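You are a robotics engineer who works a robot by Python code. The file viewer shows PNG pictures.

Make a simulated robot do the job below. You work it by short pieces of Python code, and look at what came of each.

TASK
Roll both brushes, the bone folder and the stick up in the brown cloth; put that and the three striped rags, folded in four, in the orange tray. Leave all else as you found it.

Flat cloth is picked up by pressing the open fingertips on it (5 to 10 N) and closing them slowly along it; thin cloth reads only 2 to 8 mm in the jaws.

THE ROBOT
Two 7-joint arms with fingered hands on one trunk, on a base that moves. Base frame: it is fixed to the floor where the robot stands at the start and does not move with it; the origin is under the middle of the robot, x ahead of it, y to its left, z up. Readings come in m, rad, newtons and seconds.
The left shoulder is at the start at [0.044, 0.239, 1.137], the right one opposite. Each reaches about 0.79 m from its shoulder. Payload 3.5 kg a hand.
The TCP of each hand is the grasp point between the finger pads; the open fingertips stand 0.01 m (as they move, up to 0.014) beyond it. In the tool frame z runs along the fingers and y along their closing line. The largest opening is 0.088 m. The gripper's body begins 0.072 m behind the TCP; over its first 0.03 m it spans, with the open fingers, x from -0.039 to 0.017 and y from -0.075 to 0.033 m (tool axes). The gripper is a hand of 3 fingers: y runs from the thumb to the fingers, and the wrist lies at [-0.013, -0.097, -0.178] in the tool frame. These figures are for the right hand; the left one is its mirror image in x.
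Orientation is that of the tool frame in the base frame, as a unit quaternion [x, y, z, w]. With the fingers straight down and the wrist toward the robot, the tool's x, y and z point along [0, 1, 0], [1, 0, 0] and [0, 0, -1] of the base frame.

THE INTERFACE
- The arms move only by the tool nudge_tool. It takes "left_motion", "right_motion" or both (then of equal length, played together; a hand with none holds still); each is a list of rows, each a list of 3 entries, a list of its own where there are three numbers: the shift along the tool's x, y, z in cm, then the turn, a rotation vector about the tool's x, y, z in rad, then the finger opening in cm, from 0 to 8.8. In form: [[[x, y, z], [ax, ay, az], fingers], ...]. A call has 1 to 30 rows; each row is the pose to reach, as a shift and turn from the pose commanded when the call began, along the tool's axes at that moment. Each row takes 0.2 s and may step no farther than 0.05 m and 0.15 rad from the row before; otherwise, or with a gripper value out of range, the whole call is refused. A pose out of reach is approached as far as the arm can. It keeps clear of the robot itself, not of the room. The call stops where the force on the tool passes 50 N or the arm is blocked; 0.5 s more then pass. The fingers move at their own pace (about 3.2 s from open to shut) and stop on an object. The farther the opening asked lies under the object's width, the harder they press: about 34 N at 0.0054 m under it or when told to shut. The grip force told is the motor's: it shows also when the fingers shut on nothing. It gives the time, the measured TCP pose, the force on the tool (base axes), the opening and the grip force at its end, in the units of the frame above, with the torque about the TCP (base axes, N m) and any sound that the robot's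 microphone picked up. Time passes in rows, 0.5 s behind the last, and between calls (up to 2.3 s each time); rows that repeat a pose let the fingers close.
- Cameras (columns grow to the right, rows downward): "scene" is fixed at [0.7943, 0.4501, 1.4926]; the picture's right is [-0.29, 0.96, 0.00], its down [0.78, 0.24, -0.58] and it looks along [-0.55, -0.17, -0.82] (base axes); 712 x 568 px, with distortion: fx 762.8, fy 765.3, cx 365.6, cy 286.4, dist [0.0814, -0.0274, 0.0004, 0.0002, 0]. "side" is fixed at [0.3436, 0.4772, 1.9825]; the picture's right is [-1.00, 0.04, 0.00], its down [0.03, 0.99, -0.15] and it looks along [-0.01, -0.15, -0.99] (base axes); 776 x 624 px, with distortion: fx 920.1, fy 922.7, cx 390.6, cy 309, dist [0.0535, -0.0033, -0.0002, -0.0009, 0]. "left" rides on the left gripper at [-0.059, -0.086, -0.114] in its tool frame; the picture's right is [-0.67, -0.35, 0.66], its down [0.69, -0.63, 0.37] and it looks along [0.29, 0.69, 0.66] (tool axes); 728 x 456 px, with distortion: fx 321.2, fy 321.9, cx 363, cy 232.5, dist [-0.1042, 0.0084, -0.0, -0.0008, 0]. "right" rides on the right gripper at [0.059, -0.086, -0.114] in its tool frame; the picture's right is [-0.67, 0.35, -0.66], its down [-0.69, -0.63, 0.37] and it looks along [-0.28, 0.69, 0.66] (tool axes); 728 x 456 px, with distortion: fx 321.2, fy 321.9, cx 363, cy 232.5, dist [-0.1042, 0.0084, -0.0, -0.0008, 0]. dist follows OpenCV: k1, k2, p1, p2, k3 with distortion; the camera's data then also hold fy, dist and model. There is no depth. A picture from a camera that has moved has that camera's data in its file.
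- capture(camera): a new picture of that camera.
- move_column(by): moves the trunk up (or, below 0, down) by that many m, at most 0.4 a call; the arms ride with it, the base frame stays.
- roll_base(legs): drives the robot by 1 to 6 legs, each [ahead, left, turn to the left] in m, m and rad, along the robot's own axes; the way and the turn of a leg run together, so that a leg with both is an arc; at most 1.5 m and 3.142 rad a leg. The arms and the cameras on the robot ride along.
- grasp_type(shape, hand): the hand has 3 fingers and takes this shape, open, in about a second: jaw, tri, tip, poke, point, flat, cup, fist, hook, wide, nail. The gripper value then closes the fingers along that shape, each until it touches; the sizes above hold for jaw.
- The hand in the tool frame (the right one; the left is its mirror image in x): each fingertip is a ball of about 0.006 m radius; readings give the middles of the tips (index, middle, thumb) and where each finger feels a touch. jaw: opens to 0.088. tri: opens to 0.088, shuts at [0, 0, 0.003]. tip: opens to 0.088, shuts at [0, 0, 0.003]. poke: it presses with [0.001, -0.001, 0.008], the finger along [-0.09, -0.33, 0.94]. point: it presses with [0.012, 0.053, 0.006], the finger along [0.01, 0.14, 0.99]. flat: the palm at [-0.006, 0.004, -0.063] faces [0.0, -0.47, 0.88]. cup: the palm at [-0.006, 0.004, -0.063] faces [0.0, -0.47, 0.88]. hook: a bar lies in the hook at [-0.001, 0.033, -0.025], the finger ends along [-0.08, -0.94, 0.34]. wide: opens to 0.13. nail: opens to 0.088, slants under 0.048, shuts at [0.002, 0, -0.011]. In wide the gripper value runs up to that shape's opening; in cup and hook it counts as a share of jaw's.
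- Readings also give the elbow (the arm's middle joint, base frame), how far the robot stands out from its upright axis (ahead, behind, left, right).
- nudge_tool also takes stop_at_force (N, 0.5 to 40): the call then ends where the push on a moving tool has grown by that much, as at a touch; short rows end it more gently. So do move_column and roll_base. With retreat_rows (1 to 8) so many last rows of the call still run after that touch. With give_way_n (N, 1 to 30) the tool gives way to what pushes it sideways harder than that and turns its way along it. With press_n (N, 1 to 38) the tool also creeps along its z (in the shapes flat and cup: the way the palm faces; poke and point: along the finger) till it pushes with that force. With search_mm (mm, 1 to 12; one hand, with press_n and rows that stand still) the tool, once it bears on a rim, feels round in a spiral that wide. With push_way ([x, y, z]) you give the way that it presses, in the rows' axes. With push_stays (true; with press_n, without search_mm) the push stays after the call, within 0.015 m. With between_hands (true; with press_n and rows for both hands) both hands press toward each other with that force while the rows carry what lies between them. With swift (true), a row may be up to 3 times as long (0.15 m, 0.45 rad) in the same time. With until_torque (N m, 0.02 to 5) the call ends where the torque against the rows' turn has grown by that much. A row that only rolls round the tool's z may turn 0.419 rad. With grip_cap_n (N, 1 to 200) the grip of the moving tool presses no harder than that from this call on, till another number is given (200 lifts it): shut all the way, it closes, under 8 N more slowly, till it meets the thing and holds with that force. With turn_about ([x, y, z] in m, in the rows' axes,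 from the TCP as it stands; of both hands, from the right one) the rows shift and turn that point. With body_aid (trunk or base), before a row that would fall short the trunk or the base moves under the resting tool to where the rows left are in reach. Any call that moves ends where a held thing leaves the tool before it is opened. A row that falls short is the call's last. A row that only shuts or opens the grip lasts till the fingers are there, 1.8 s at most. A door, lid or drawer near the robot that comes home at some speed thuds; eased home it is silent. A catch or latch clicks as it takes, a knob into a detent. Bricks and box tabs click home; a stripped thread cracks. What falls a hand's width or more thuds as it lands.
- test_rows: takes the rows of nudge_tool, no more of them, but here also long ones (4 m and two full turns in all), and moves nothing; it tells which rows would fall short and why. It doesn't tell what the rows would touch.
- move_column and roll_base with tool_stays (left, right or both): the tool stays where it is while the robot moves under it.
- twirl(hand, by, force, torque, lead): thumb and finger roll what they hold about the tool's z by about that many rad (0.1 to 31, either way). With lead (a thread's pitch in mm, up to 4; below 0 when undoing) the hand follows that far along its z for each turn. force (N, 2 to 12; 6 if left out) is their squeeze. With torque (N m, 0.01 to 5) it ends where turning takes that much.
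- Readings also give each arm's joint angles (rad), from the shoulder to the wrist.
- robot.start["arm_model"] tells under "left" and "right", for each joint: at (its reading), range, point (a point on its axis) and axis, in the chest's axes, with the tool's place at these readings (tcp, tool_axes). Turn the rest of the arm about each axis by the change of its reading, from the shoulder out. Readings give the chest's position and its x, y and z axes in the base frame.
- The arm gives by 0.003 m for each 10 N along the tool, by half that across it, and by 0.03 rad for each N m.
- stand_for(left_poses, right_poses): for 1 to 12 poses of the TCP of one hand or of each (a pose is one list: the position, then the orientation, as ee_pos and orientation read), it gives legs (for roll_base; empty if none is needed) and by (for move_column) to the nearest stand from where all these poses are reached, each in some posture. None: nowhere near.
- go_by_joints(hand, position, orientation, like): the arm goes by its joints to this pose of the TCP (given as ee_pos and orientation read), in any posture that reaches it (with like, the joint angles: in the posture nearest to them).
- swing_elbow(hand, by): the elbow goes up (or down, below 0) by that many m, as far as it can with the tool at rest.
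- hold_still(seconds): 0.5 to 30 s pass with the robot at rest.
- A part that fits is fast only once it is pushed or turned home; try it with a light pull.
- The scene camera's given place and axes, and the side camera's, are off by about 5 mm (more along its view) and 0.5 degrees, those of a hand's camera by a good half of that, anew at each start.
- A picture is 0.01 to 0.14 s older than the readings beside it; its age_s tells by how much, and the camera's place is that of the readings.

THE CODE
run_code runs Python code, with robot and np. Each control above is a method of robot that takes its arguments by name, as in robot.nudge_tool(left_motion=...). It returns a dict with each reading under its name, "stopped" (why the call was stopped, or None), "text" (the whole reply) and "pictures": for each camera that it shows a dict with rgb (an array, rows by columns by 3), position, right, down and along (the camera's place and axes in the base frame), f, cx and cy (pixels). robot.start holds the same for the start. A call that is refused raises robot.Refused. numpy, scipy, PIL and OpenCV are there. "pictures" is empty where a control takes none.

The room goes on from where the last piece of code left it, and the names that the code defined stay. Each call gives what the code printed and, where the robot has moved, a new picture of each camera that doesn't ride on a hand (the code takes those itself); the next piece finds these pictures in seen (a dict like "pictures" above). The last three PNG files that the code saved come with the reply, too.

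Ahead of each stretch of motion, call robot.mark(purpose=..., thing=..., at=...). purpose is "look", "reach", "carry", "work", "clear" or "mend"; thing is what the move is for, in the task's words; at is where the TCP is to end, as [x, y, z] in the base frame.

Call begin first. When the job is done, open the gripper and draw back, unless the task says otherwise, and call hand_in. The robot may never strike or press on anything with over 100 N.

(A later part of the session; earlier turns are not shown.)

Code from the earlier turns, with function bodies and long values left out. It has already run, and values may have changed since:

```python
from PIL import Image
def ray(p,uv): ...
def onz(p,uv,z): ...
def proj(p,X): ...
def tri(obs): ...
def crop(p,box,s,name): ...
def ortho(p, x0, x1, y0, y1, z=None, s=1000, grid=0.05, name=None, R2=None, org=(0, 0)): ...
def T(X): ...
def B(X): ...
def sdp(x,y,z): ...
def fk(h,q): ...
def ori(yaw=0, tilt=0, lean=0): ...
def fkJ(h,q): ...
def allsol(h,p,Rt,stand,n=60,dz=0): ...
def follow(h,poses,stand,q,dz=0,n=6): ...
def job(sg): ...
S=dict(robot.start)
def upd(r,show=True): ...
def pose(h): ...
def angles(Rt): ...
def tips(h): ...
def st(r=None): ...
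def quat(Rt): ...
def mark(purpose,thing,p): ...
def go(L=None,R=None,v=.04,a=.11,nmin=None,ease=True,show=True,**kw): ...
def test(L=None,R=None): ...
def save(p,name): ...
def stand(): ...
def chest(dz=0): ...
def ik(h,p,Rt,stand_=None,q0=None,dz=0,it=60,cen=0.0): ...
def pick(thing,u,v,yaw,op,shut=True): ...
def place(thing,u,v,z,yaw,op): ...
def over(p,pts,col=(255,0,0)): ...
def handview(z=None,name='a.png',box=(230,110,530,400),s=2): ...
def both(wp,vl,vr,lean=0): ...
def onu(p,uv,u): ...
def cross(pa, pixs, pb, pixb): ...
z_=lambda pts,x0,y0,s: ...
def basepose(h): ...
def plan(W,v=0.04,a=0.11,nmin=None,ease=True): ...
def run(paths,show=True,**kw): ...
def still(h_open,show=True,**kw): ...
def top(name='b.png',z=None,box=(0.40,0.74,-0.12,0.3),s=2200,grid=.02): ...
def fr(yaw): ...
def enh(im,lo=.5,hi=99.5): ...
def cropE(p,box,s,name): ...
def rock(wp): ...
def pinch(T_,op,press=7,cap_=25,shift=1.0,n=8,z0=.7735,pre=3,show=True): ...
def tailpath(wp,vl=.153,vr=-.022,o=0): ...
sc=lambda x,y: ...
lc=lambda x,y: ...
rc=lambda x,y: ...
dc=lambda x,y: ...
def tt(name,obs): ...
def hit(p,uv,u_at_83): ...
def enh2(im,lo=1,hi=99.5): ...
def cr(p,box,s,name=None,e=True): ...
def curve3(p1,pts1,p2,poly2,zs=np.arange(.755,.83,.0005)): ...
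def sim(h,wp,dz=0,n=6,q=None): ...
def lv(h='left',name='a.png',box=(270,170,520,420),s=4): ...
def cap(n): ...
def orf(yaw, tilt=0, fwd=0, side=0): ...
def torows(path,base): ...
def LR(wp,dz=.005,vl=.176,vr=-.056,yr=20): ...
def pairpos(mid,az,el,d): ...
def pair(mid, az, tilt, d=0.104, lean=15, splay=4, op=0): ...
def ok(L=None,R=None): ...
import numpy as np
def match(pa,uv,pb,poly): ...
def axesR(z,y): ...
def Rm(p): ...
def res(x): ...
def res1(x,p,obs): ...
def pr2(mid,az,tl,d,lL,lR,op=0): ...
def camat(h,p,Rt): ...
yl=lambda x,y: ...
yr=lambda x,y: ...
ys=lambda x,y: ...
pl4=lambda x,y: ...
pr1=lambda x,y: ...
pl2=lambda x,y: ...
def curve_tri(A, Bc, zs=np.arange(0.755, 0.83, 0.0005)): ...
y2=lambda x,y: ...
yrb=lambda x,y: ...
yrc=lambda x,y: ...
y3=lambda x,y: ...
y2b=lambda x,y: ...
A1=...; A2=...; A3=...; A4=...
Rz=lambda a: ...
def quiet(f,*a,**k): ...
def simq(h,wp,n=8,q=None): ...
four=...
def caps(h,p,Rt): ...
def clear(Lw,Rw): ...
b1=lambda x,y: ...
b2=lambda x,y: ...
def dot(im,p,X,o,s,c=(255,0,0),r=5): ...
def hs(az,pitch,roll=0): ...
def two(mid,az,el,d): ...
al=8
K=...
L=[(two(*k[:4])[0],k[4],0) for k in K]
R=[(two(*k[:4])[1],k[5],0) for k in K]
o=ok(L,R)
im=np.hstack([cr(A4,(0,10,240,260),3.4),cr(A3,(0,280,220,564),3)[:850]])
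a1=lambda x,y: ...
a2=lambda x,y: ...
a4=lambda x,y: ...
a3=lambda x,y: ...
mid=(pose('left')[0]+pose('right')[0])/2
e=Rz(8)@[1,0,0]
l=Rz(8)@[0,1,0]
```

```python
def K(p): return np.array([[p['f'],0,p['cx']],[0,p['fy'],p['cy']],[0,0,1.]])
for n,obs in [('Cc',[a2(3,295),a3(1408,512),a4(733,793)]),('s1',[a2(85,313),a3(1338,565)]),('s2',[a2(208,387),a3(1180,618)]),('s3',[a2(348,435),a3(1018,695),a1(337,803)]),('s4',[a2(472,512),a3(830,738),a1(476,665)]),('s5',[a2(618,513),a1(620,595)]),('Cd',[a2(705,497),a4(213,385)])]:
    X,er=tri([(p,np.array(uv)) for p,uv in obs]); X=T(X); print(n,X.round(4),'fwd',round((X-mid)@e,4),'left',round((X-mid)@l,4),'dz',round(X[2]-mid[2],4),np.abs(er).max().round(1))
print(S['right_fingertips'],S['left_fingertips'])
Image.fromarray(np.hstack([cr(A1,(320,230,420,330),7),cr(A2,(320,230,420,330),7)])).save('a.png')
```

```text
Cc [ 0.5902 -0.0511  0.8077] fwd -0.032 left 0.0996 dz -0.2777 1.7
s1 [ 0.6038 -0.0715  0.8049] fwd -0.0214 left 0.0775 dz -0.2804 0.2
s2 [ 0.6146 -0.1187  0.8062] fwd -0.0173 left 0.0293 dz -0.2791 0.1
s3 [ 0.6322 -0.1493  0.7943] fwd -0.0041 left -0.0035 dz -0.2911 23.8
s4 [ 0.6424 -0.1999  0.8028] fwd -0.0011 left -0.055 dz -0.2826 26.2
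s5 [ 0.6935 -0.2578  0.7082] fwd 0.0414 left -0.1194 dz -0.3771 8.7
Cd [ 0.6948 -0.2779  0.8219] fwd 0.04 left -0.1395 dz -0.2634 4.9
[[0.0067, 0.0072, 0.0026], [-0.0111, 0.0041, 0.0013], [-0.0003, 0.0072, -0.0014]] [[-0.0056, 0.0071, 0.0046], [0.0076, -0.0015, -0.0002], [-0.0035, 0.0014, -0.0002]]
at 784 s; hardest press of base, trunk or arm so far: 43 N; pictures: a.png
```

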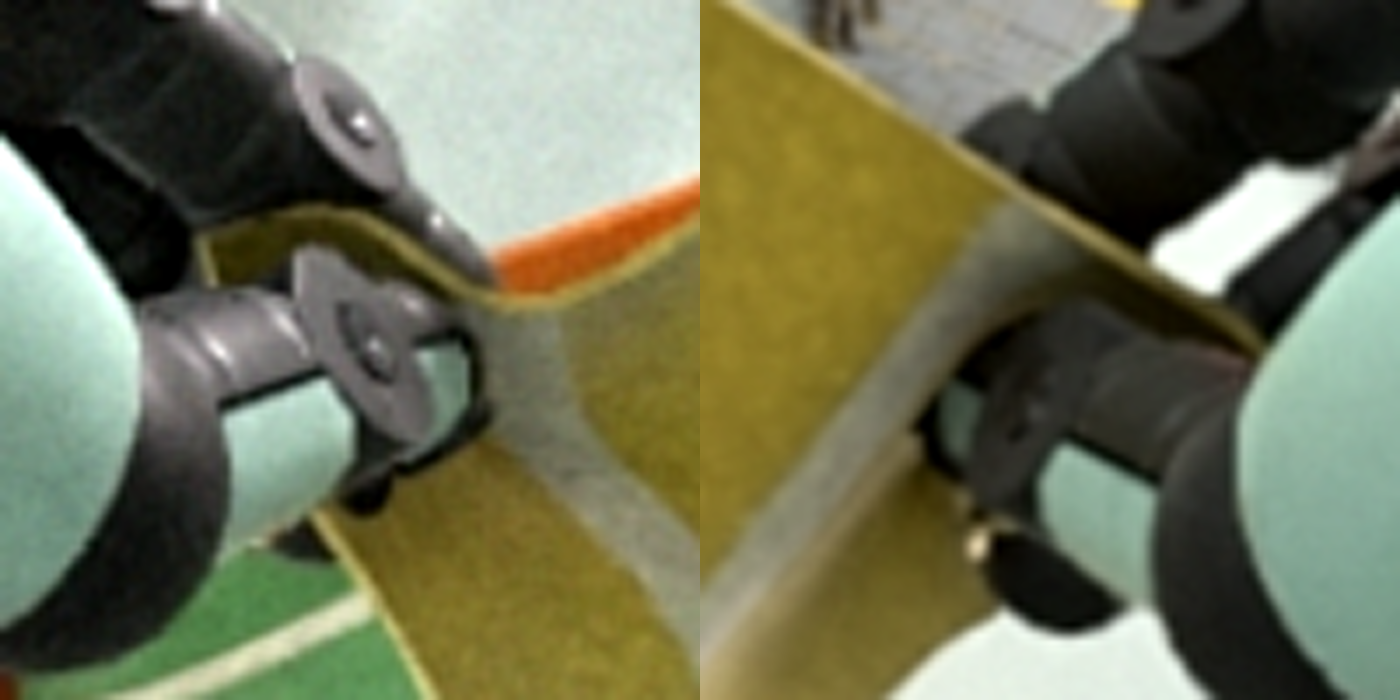

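```python
def st2(mid,al,tl,d=0.215,lL=31,lR=14,op=0,yL=0):
    a,b=two(mid,90+al,0,d); return (a,ori(al+yL,tl,lL),op),(b,ori(al,tl,-lR),op)
al=24; e=Rz(al)@[1,0,0]; m0=np.array([0.652,-0.15,0])
def layW():
    W=[st2(m0+[0,0,1.052],20,12,yL=-3)]
    for s_,z_,tl in [(0.04,1.033,10),(0.075,1.008,8),(0.128,0.955,4),(0.18,0.905,0)]: W.append(st2(m0-s_*e+[0,0,z_],al,tl,yL=-6))
    return W
W=layW(); L=[w[0] for w in W];R=[w[1] for w in W]
sim('left',L);sim('right',R); print(ok(L,R))
E=m0-0.018*e
W2=[st2(E-0.10*e+[0,0,0.884],al,2,yL=-4),st2(E-0.052*e+[0,0,0.838],al,4),st2(E-0.022*e+[0,0,0.795],al,6),st2(E-0.013*e+[0,0,0.7795],al,8)]
c=E-0.07*e
W3=[st2(E+[0,0,0.84],al,10),pair(c+[0,0,0.85],-30,5,d=0.15,op=0.066),pair(c+[0,0,0.81],al-90,2,op=0.066),pair(c+[0,0,0.772],al-90,2,op=0.066)]
WW=W+W2+W3; LL=[w[0] for w in WW];RR_=[w[1] for w in WW]
sim('left',LL);sim('right',RR_); print(ok(LL,RR_))
```

```text
l [ 0.615 -0.049  1.052] [17. 12. 31.] [ 1.04  0.96 -0.95  2.38  0.98 -1.78  2.49] 0.0 [0.43 0.29 1.13]
l [ 0.572 -0.068  1.033] [18. 10. 31.] [ 0.62  0.48 -0.61  2.46  0.91 -2.22  2.25] 0.0002 [0.38 0.21 0.98]
l [ 0.54  -0.082  1.008] [18.  8. 31.] [ 0.08 -0.35 -0.43  2.46  0.25 -1.96  1.2 ] 0.0045 [ 0.22 -0.01  0.92]
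l [ 0.491 -0.104  0.955] [18.  4. 31.] [-0.27 -0.35 -0.64  2.46  0.05 -1.68  1.09] 0.0036 [ 0.13 -0.01  0.93]
l [ 0.444 -0.125  0.905] [18. -0. 31.] [-0.39 -0.14 -0.79  2.43 -0.04 -1.55  1.29] 0.0 [0.08 0.04 0.92]
r [ 0.689 -0.251  1.052] [ 20.  12. -14.] [ 0.99  0.98 -0.71  1.96  1.31 -1.23  1.15] 0.0 [ 0.42 -0.57  1.13]
r [ 0.659 -0.264  1.033] [ 24.  10. -14.] [ 0.92  1.05 -0.71  2.03  1.37 -1.17  1.07] 0.0 [ 0.4  -0.59  1.13]
r [ 0.627 -0.279  1.008] [ 24.   8. -14.] [ 0.82  1.12 -0.7   2.13  1.34 -1.15  1.09] 0.0 [ 0.38 -0.61  1.12]
r [ 0.579 -0.3    0.955] [ 24.   4. -14.] [ 0.64  1.19 -0.71  2.24  1.24 -1.09  1.1 ] 0.0 [ 0.34 -0.63  1.11]
r [ 0.531 -0.321  0.905] [ 24.  -0. -14.] [ 0.46  1.24 -0.72  2.3   1.14 -1.02  1.08] 0.0 [ 0.3  -0.64  1.1 ]
(True, 'every row is in reach\nleft fingertips at the last pose, as now bent (base frame): [[0.466, 0.071, 0.905], [0.451, 0.075, 0.902], [0.458, 0.07, 0.907]]\nright fingertips at the last pose, as now bent (base frame): [[0.616, -0.06, 0.904], [0.627, -0.074, 0.902], [0.622, -0.065, 0.907]]')
l [ 0.615 -0.049  1.052] [17. 12. 31.] [ 1.04  0.96 -0.95  2.38  0.98 -1.78  2.49] 0.0 [0.43 0.29 1.13]
l [ 0.572 -0.068  1.033] [18. 10. 31.] [ 0.62  0.48 -0.61  2.46  0.91 -2.22  2.25] 0.0002 [0.38 0.21 0.98]
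l [ 0.54  -0.082  1.008] [18.  8. 31.] [ 0.08 -0.35 -0.43  2.46  0.25 -1.96  1.2 ] 0.0045 [ 0.22 -0.01  0.92]
l [ 0.491 -0.104  0.955] [18.  4. 31.] [-0.27 -0.35 -0.64  2.46  0.05 -1.68  1.09] 0.0036 [ 0.13 -0.01  0.93]
l [ 0.444 -0.125  0.905] [18. -0. 31.] [-0.39 -0.14 -0.79  2.43 -0.04 -1.55  1.29] 0.0 [0.08 0.04 0.92]
l [ 0.5   -0.1    0.884] [20.  2. 31.] [-0.18 -0.03 -0.62  2.32  0.09 -1.53  1.4 ] 0.0 [0.14 0.08 0.9 ]
l [ 0.544 -0.08   0.838] [24.  4. 31.] [-0.07  0.08 -0.57  2.13  0.03 -1.35  1.52] 0.0 [0.17 0.11 0.9 ]
l [ 0.572 -0.068  0.795] [24.  6. 31.] [-0.    0.16 -0.57  1.95 -0.04 -1.15  1.58] 0.0 [0.19 0.14 0.9 ]
l [ 0.58  -0.064  0.78 ] [24.  8. 31.] [ 0.01  0.18 -0.58  1.88 -0.11 -1.06  1.61] 0.0 [0.2  0.14 0.9 ]
l [ 0.592 -0.059  0.84 ] [24. 10. 31.] [ 0.05  0.17 -0.54  2.04  0.01 -1.25  1.56] 0.0 [0.21 0.14 0.9 ]
l [ 0.609 -0.121  0.85 ] [-34.   5.  15.] [ 0.63  0.53 -0.8   1.8   0.98 -1.15  0.82] 0.0 [0.38 0.22 0.98]
l [ 0.619 -0.165  0.81 ] [-70.   2.  15.] [ 0.89  0.38 -0.94  1.26  1.69 -1.12 -0.14] 0.0 [0.44 0.16 1.02]
l [ 0.619 -0.165  0.772] [-70.   2.  15.] [ 0.85  0.31 -0.91  1.12  1.67 -1.08 -0.28] 0.0 [0.43 0.14 1.  ]
r [ 0.689 -0.251  1.052] [ 20.  12. -14.] [ 0.99  0.98 -0.71  1.96  1.31 -1.23  1.15] 0.0 [ 0.42 -0.57  1.13]
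r [ 0.659 -0.264  1.033] [ 24.  10. -14.] [ 0.92  1.05 -0.71  2.03  1.37 -1.17  1.07] 0.0 [ 0.4  -0.59  1.13]
r [ 0.627 -0.279  1.008] [ 24.   8. -14.] [ 0.82  1.12 -0.7   2.13  1.34 -1.15  1.09] 0.0 [ 0.38 -0.61  1.12]
r [ 0.579 -0.3    0.955] [ 24.   4. -14.] [ 0.64  1.19 -0.71  2.24  1.24 -1.09  1.1 ] 0.0 [ 0.34 -0.63  1.11]
r [ 0.531 -0.321  0.905] [ 24.  -0. -14.] [ 0.46  1.24 -0.72  2.3   1.14 -1.02  1.08] 0.0 [ 0.3  -0.64  1.1 ]
r [ 0.588 -0.296  0.884] [ 24.   2. -14.] [ 0.57  1.05 -0.78  2.08  1.11 -1.02  0.99] 0.0 [ 0.34 -0.61  1.07]
r [ 0.632 -0.277  0.838] [ 24.   4. -14.] [ 0.6   0.88 -0.83  1.83  1.03 -0.91  0.85] 0.0 [ 0.36 -0.58  1.03]
r [ 0.659 -0.264  0.795] [ 24.   6. -14.] [ 0.62  0.76 -0.87  1.62  0.97 -0.76  0.72] 0.0 [ 0.37 -0.55  1.01]
r [ 0.667 -0.261  0.78 ] [ 24.   8. -14.] [ 0.61  0.72 -0.87  1.54  0.93 -0.67  0.66] 0.0 [ 0.37 -0.54  1.  ]
r [ 0.679 -0.256  0.84 ] [ 24.  10. -14.] [ 0.66  0.77 -0.82  1.67  0.98 -0.79  0.75] 0.0 [ 0.38 -0.55  1.02]
r [ 0.534 -0.251  0.85 ] [-26.   5. -15.] [ 0.11  0.31 -0.66  2.23  0.26 -1.89  1.83] 0.0 [ 0.22 -0.45  0.91]
r [ 0.524 -0.207  0.81 ] [-62.   2. -15.] [ 0.   -0.2  -0.64  1.87 -0.24 -2.06  2.26] 0.0 [ 0.19 -0.3   0.91]
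r [ 0.524 -0.207  0.772] [-62.   2. -15.] [-0.01 -0.18 -0.63  1.76 -0.29 -1.93  2.28] 0.0 [ 0.19 -0.3   0.9 ]
(True, 'every row is in reach\nleft fingertips at the last pose, as now bent (base frame): [[0.632, 0.099, 0.77], [0.636, 0.114, 0.77], [0.63, 0.106, 0.773]]\nright fingertips at the last pose, as now bent (base frame): [[0.572, 0.033, 0.771], [0.558, 0.021, 0.769], [0.567, 0.026, 0.774]]')
at 784 s; hardest press of base, trunk or arm so far: 43 N; pictures: scene, side
```

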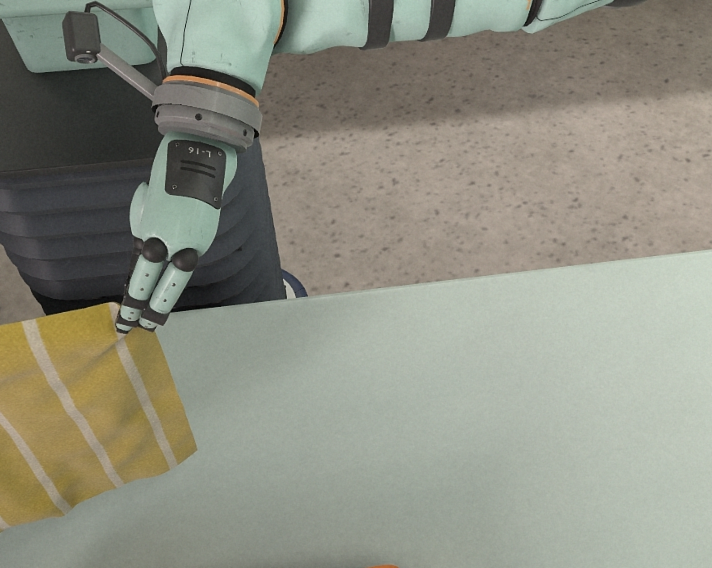

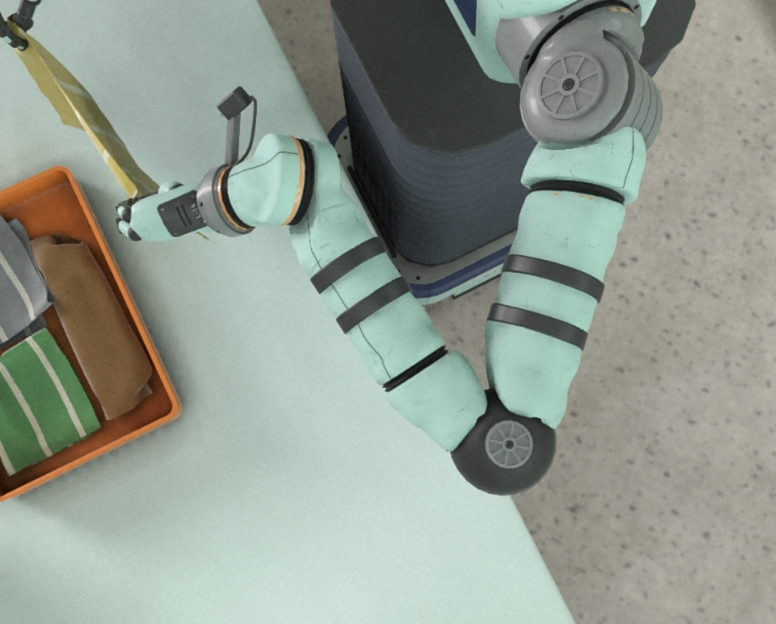

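```python
m0=np.array([0.655,-0.18,0])
W=[st2(m0+[0,0,1.052],18,12,yL=-5)]
for s_,z_,tl,a_ in [(0.045,1.034,10,22),(0.08,1.008,8,24),(0.132,0.955,4,24),(0.182,0.905,0,24)]: W.append(st2(m0-s_*e+[0,0,z_],a_,tl,yL=-10))
L=[w[0] for w in W];R=[w[1] for w in W]
sim('left',L); o=ok(L,R); print(o[0])
if o[0]:
    mark('work','yellow striped rag',R[-1][0])
    go(L=L,R=R,v=0.018,a=0.07)
    four()
    top('b.png',z=0.763,box=(0.38,0.76,-0.42,0.02),s=2200)
    print(T(S['right_elbow']),T(S['left_elbow']))
```

```text
l [ 0.622 -0.078  1.052] [13. 12. 31.] [ 1.08  0.89 -0.97  2.32  0.96 -1.73  2.42] 0.0 [0.45 0.28 1.13]
l [ 0.574 -0.099  1.034] [12. 10. 31.] [ 0.93  0.73 -0.91  2.42  0.97 -1.98  2.48] 0.0 [0.44 0.25 1.07]
l [ 0.538 -0.114  1.008] [14.  8. 31.] [ 0.71  0.5  -0.87  2.46  0.89 -2.22  2.46] 0.0 [0.4  0.2  0.99]
l [ 0.491 -0.135  0.955] [14.  4. 31.] [ 0.43  0.32 -0.94  2.45  0.58 -2.16  2.27] 0.0 [0.32 0.17 0.93]
l [ 0.445 -0.156  0.905] [14. -0. 31.] [ 0.21  0.25 -1.05  2.39  0.31 -1.98  2.14] 0.0 [0.25 0.15 0.9 ]
True
t 788.3 stopped: None []
  l [ 0.4448 -0.1571  0.9062] [14.3 -0.2 31.2] w 0.0 g 28.0 F [ 0.5 -0.3  2.5] q [ 0.47  0.38 -1.21  2.4   0.51 -2.14  2.53]
  r [ 0.5316 -0.3533  0.9054] [ 23.8  -0.1 -14.1] w 0.0 g 28.2 F [ 0.6 -0.3  0.4] q [ 0.38  1.33 -0.64  2.27  1.21 -0.92  0.94]
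[ 0.2768 -0.6554  1.123 ] [0.3263 0.182  0.934 ]
at 788 s; hardest press of base, trunk or arm so far: 43 N; pictures: scene, side, c.png, b.png
```

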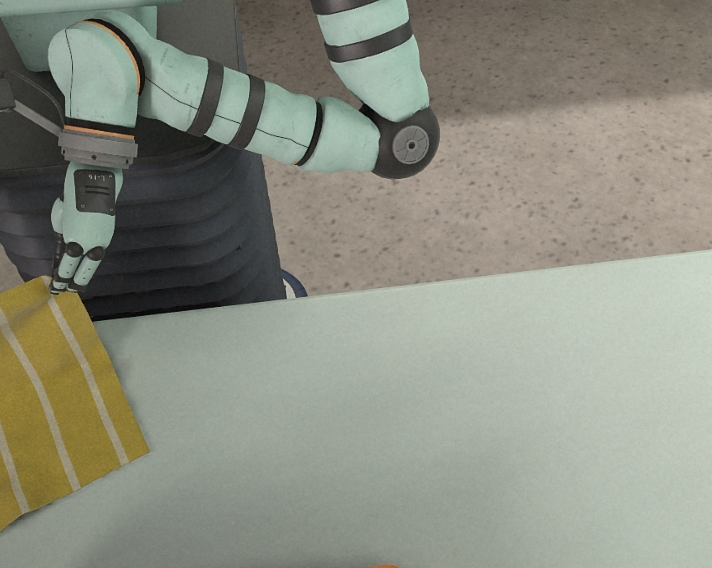

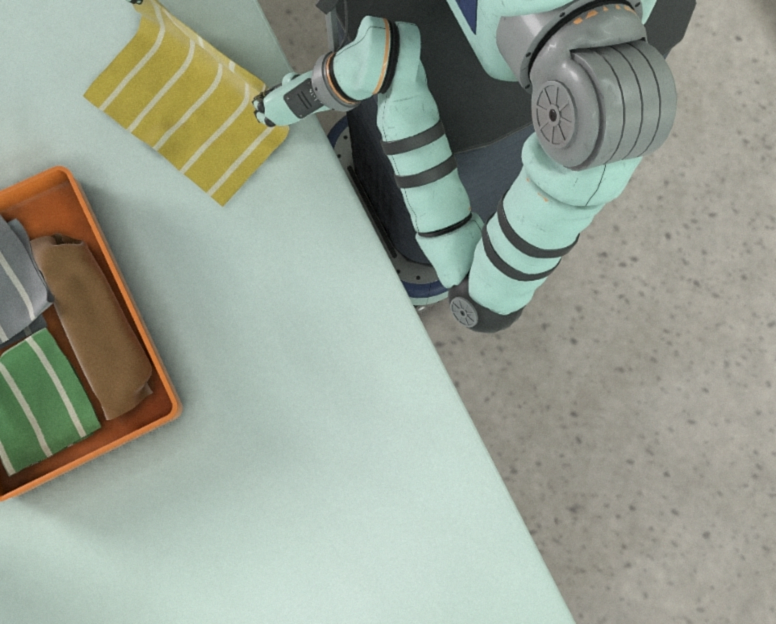

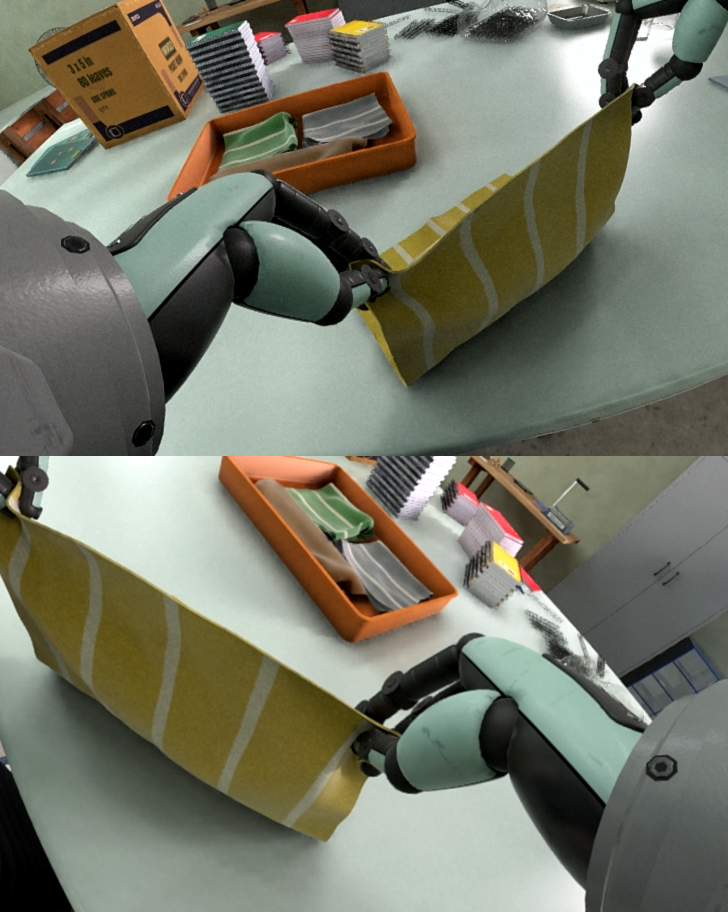

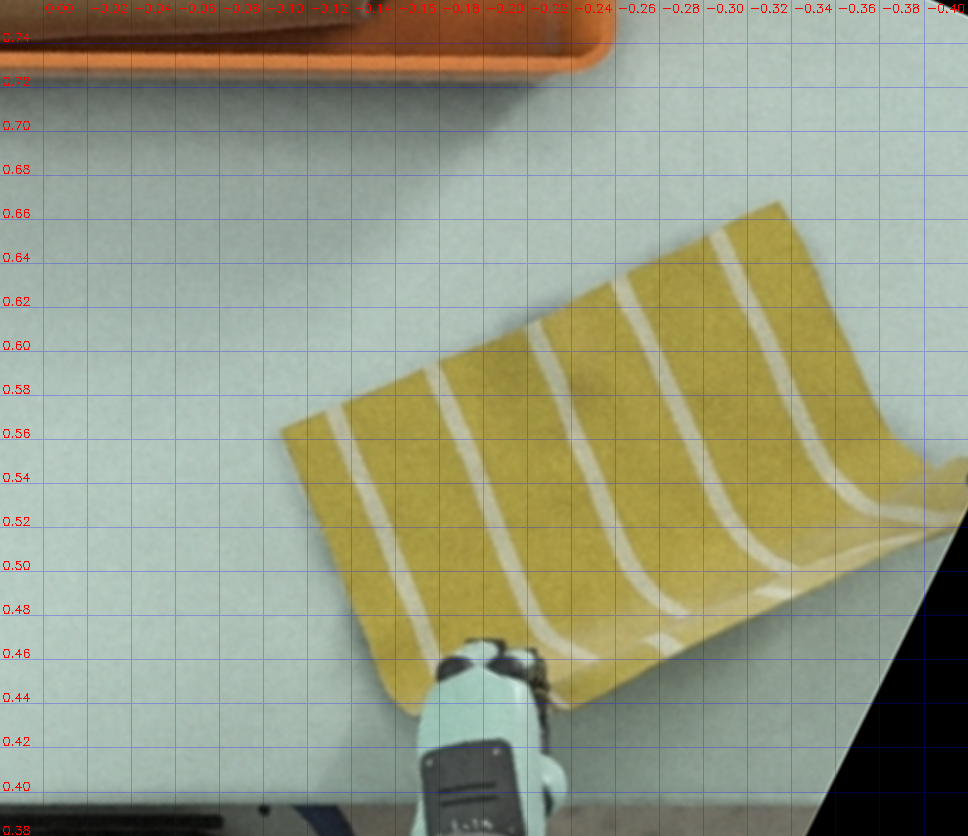

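```python
cr(A1,(340,60,690,330),3,'a.png')
cr(A2,(0,0,420,330),2.6,'b.png')
Image.fromarray(np.hstack([cr(A3,(0,260,110,370),7),cr(A1,(590,60,680,150),770/90)[:770]])).save('c.png')
```

```text
at 788 s; hardest press of base, trunk or arm so far: 43 N; pictures: a.png, b.png, c.png
```

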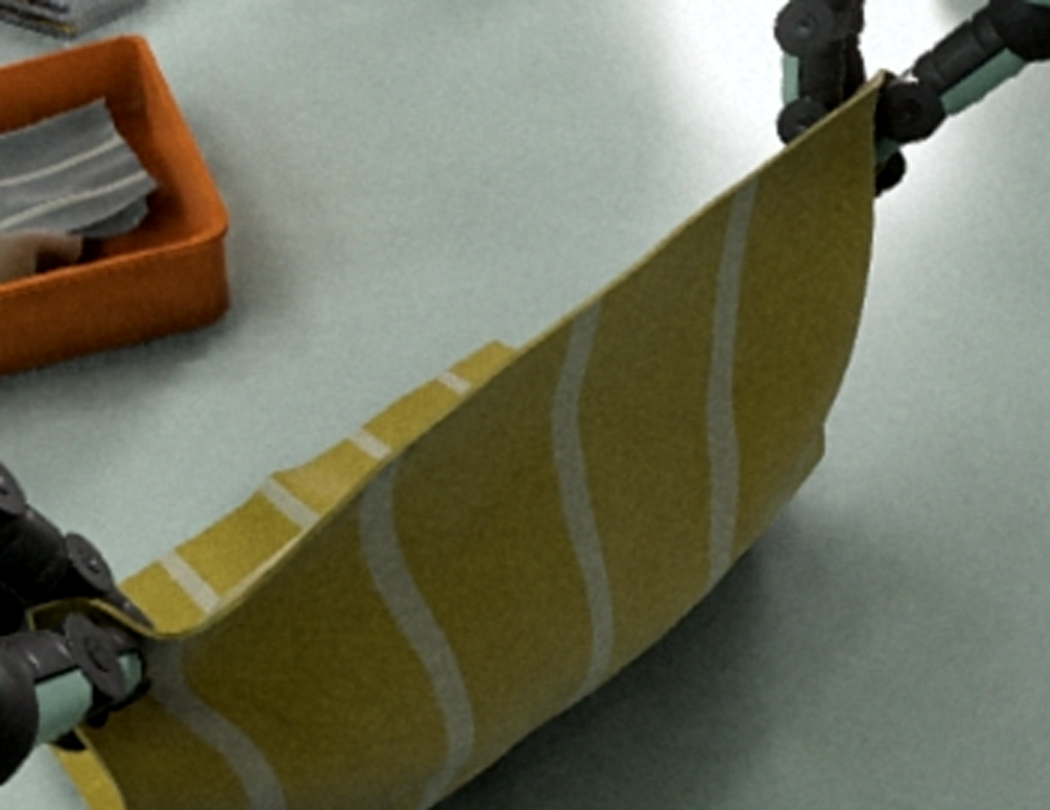

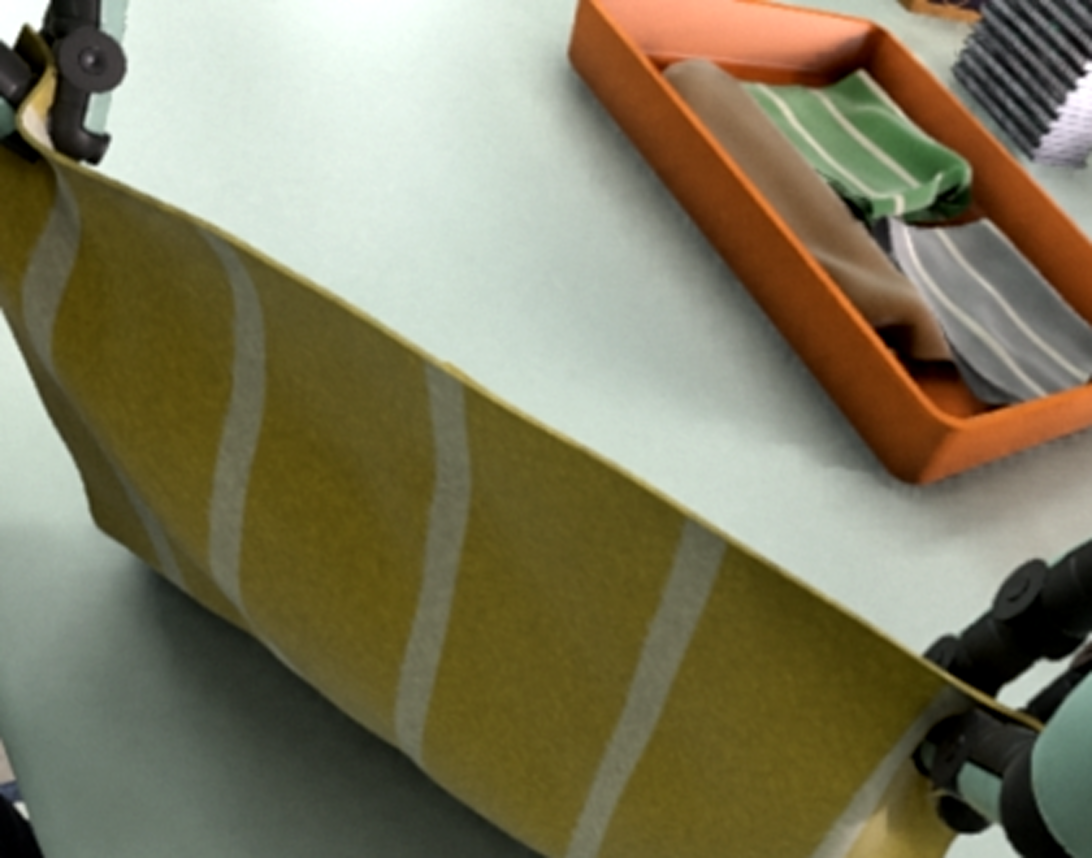

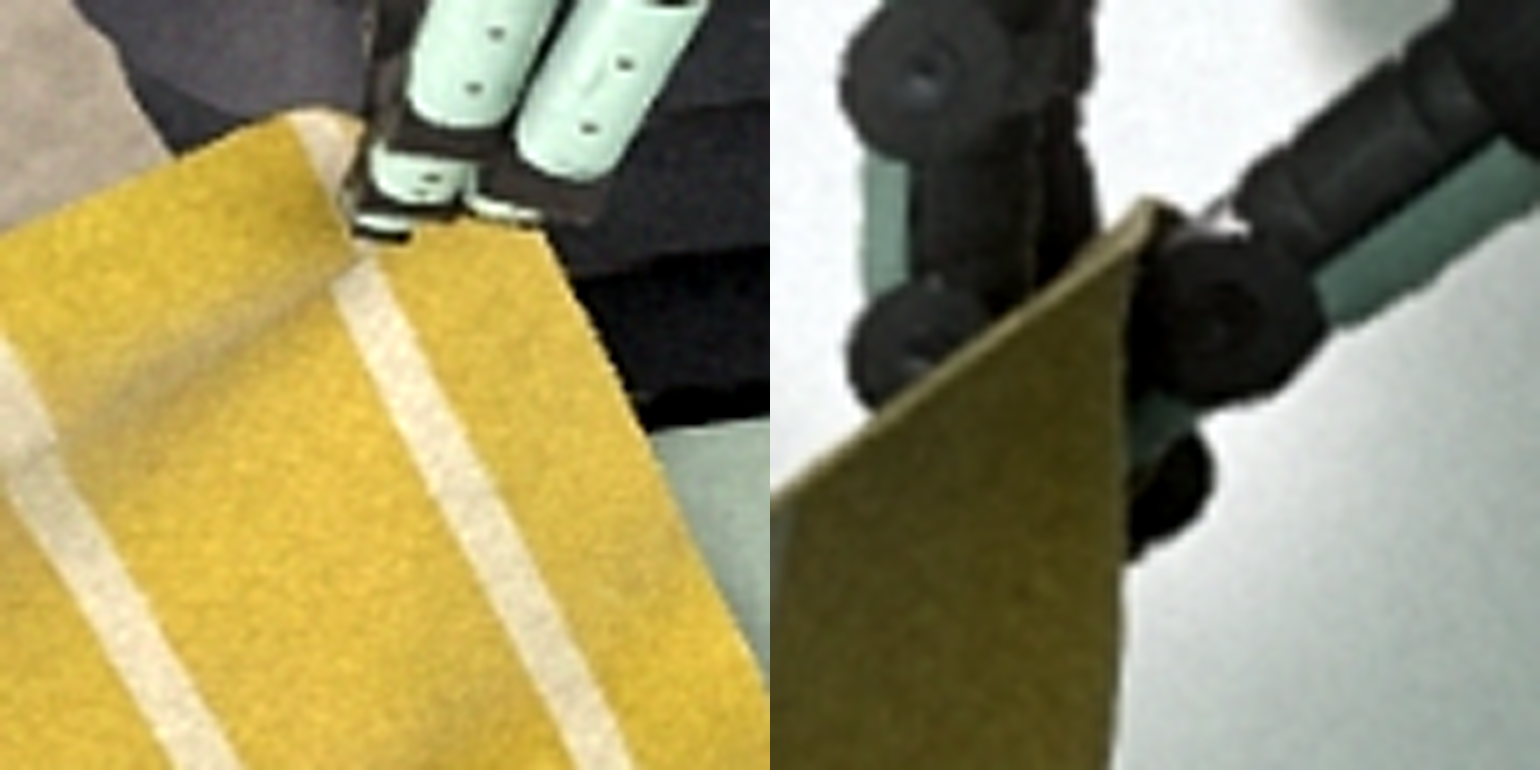

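```python
a1=lambda x,y:(A1,(340+x/3-.33,60+y/3-.33)); a2=lambda x,y:(A2,(x/2.6-.31,y/2.6-.31))
al=24.4; e=Rz(al)@[1,0,0]; l=Rz(al)@[0,1,0]
mid=(pose('left')[0]+pose('right')[0])/2
print('L',((pose('left')[0]-mid)@l).round(4),((pose('left')[0]-mid)@e).round(4))
for n,obs in [('s2',[a1(383,467),a2(207,225)]),('s3',[a1(590,303),a2(445,368)]),('s4',[a1(745,180),a2(707,527)])]:
    X,er=tri([(p,np.array(uv)) for p,uv in obs]); X=T(X); print(n,X.round(4),'fwd',round((X-mid)@e,4),'left',round((X-mid)@l,4),'dz',round(X[2]-mid[2],4),np.abs(er).max().round(1))
# laid edge from ortho picture
o2=lambda x,y:np.array([0.76-y/2200,0.02-x/2200,0.763])
pts_=[o2(281,430),o2(333,408),o2(431,367),o2(533,323),o2(620,279),o2(716,232),o2(779,202)]
E=(pts_[0]+pts_[-1])/2
print(E,[( round((p-E)@l,4),round((p-E)@e,4)) for p in pts_])
for uv in [(168,555),(268,478),(358,432),(447,374),(497,342)]: X=T(onz(*a1(*uv),0.763)); print(X.round(4),round((X-E)@l,4),round((X-E)@e,4))
print([ (round((X-E)@l,4),round((X-E)@e,4)) for X in [T(onz(A3,uv,0.763)) for uv in [(150,452),(126,464),(77,490)]]])
```

```text
L 0.1073 0.001
s2 [ 0.4699 -0.209   0.9161] fwd 0.0024 left 0.0496 dz 0.0103 0.6
s3 [ 0.4921 -0.2558  0.9213] fwd 0.0033 left -0.0021 dz 0.0155 0.2
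s4 [ 0.5145 -0.3004  0.9242] fwd 0.0053 left -0.052 dz 0.0184 0.0
[ 0.6164 -0.2209  0.763 ] [(np.float64(0.1245), np.float64(-0.0004)), (np.float64(0.0988), np.float64(-0.0011)), (np.float64(0.0506), np.float64(-0.0025)), (np.float64(0.0001), np.float64(-0.0035)), (np.float64(-0.0442), np.float64(-0.0016)), (np.float64(-0.0928), np.float64(-0.0002)), (np.float64(-0.1245), np.float64(0.0004))]
[ 0.5935 -0.1739  0.763 ] 0.0522 -0.0014
[ 0.6201 -0.2188  0.763 ] 0.0004 0.0043
[ 0.6332 -0.259   0.763 ] -0.0416 -0.0004
[ 0.6542 -0.3038  0.763 ] -0.0911 0.0002
[ 0.6664 -0.3307  0.763 ] -0.1206 0.0002
[(np.float64(0.1278), np.float64(0.0018)), (np.float64(0.1029), np.float64(0.0007)), (np.float64(0.0536), np.float64(0.0001))]
at 788 s; hardest press of base, trunk or arm so far: 43 N; pictures: none, as the robot has not moved
```

```python
def st3(along,z,tl,lat,skew,yL,op=0,d=0.215,lL=31,lR=14):
    c=np.array([E[0],E[1],z])+along*e+lat*l
    return (c+l*d/2+skew*e/2,ori(al+yL,tl,lL),op),(c-l*d/2-skew*e/2,ori(al,tl,-lR),op)
W=[st3(-0.105,0.884,2,0.016,0.003,-9),st3(-0.062,0.838,4,0.009,0.008,-7),st3(-0.034,0.796,6,0.005,0.011,-5),st3(-0.018,0.7795,8,0.004,0.012,-4)]
L=[w[0] for w in W];R=[w[1] for w in W]
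o=ok(L,R); print(o)
if o[0]:
    mark('work','yellow striped rag',R[-1][0])
    go(L=L,R=R,v=0.018,a=0.07)
    four()
    top('b.png',z=0.767,box=(0.40,0.74,-0.42,-0.04),s=2600)
    print(T(S['right_elbow']),T(S['left_elbow']),tips('left'),tips('right'))
```

```text
(True, 'every row is in reach\nleft fingertips at the last pose, as now bent (base frame): [[0.571, 0.121, 0.779], [0.556, 0.126, 0.775], [0.564, 0.121, 0.781]]\nright fingertips at the last pose, as now bent (base frame): [[0.714, -0.017, 0.779], [0.724, -0.032, 0.776], [0.72, -0.023, 0.782]]')
t 791.7 stopped: None []
  l [ 0.56   -0.1243  0.7789] [20.2  7.9 31. ] w 0.0 g 28.1 F [-0.8 -0.8  4. ] q [ 0.63  0.51 -1.36  1.86  0.12 -1.5   2.62]
  r [ 0.6369 -0.3243  0.7794] [ 24.3   8.  -14. ] w 0.0 g 27.8 F [-2.2  1.7  2.3] q [ 0.48  0.88 -0.81  1.66  1.06 -0.6   0.5 ]
[ 0.3242 -0.5814  1.019 ] [0.367  0.2105 0.969 ] [[ 0.5692 -0.1285  0.7788]
 [ 0.5568 -0.1184  0.775 ]
 [ 0.5627 -0.126   0.78  ]] [[ 0.6406 -0.3148  0.7795]
 [ 0.6439 -0.3328  0.7763]
 [ 0.6435 -0.322   0.7817]]
at 792 s; hardest press of base, trunk or arm so far: 43 N; pictures: scene, side, c.png, b.png
```

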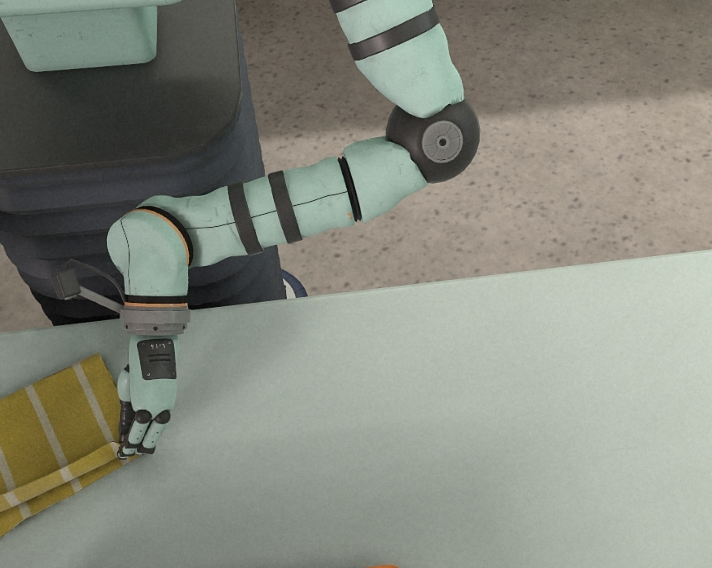

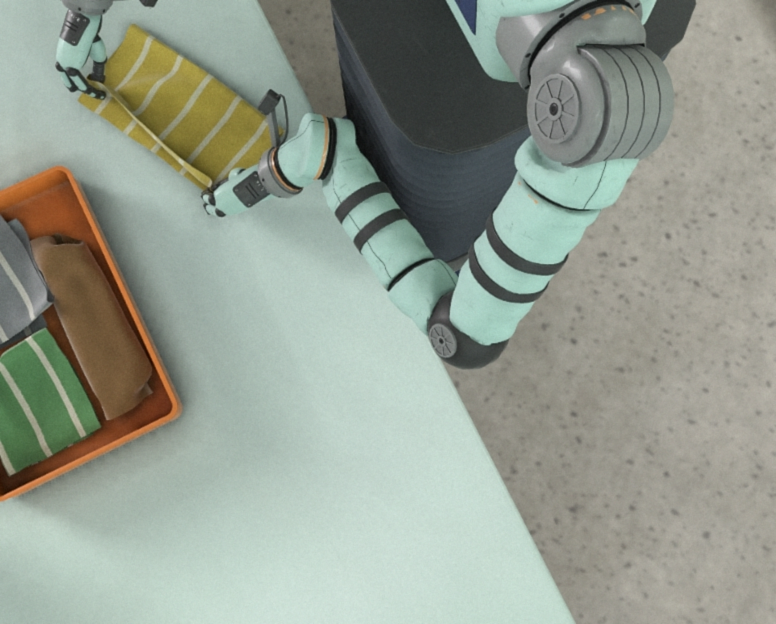

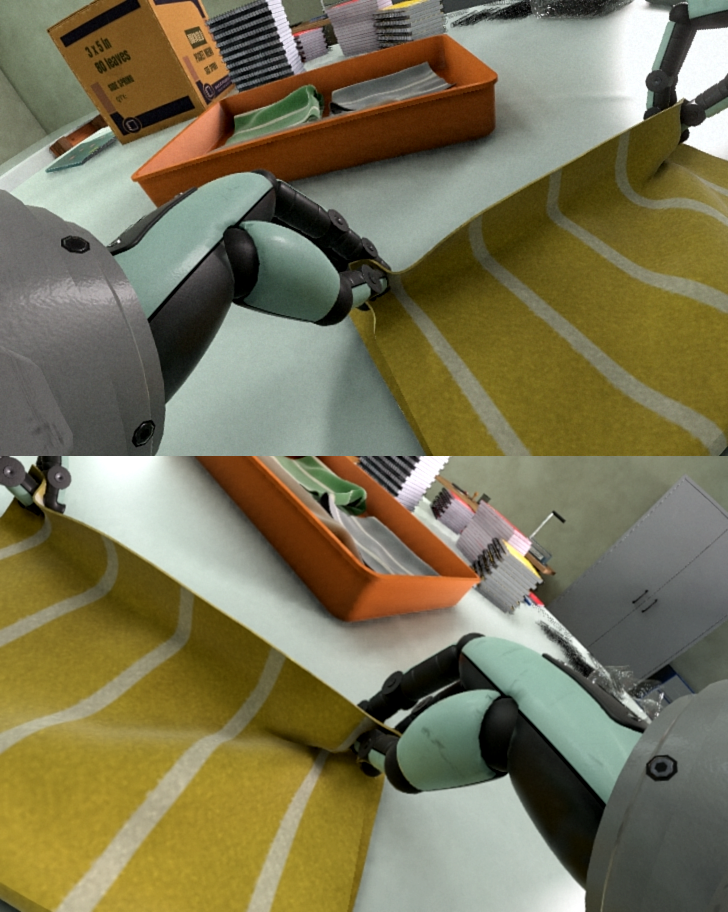

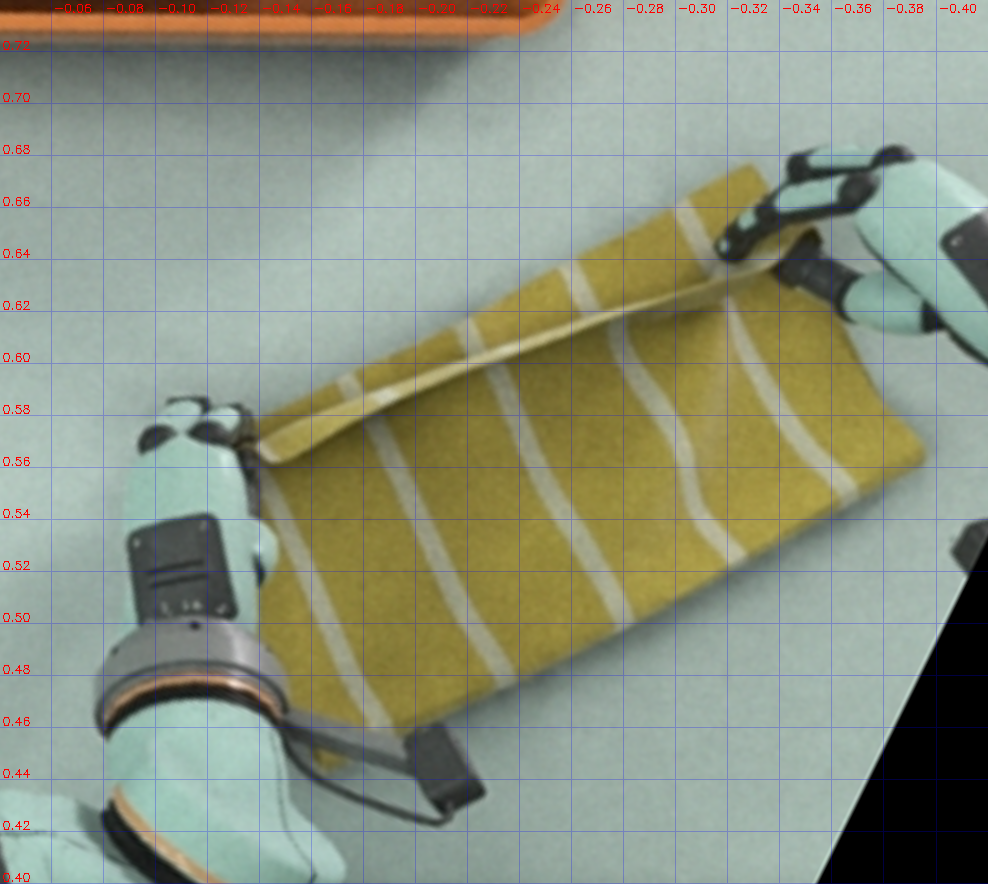

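```python
W=[st3(0.002,0.783,12,0.004,0.006,-4,op=0.024,d=0.218),st3(0.024,0.795,16,0.004,0.0,-4,op=0.026,d=0.222),st3(0.034,0.835,14,0.004,0.0,-10,op=0.04,d=0.222,lL=27)]
L=[w[0] for w in W];R=[w[1] for w in W]
o=ok(L,R); print(o[0])
if o[0]:
    mark('clear','yellow striped rag',R[-1][0])
    still({'left':[0.008,0.016,0.024],'right':[0.008,0.016,0.024]})
    go(L=L,R=R,v=0.015,a=0.07)
    four()
    top('b.png',z=0.767,box=(0.40,0.74,-0.42,-0.04),s=2600)
```

```text
True
t 793.9 stopped: None []
  l [ 0.56   -0.1246  0.7786] [20.2  7.9 31. ] w 0.0206 g 0.0 F [-0.8 -1.   3.3] q [ 0.63  0.51 -1.36  1.86  0.12 -1.5   2.62]
  r [ 0.6369 -0.3243  0.7794] [ 24.5   7.9 -14. ] w 0.0241 g 0.1 F [-2.1  1.1  1.3] q [ 0.48  0.89 -0.81  1.66  1.06 -0.6   0.5 ]
t 795.9 stopped: None []
  l [ 0.5995 -0.1024  0.8357] [14.7 14.1 27.1] w 0.0364 g 0.1 F [-0.1 -0.6  1. ] q [ 0.71  0.61 -1.27  1.97  0.21 -1.51  2.42]
  r [ 0.6922 -0.3038  0.8349] [ 24.5  13.9 -13.9] w 0.0395 g 0.1 F [-0.8 -1.   1.3] q [ 0.61  0.86 -0.78  1.62  1.1  -0.61  0.49]
at 796 s; hardest press of base, trunk or arm so far: 43 N; pictures: scene, side, c.png, b.png
```

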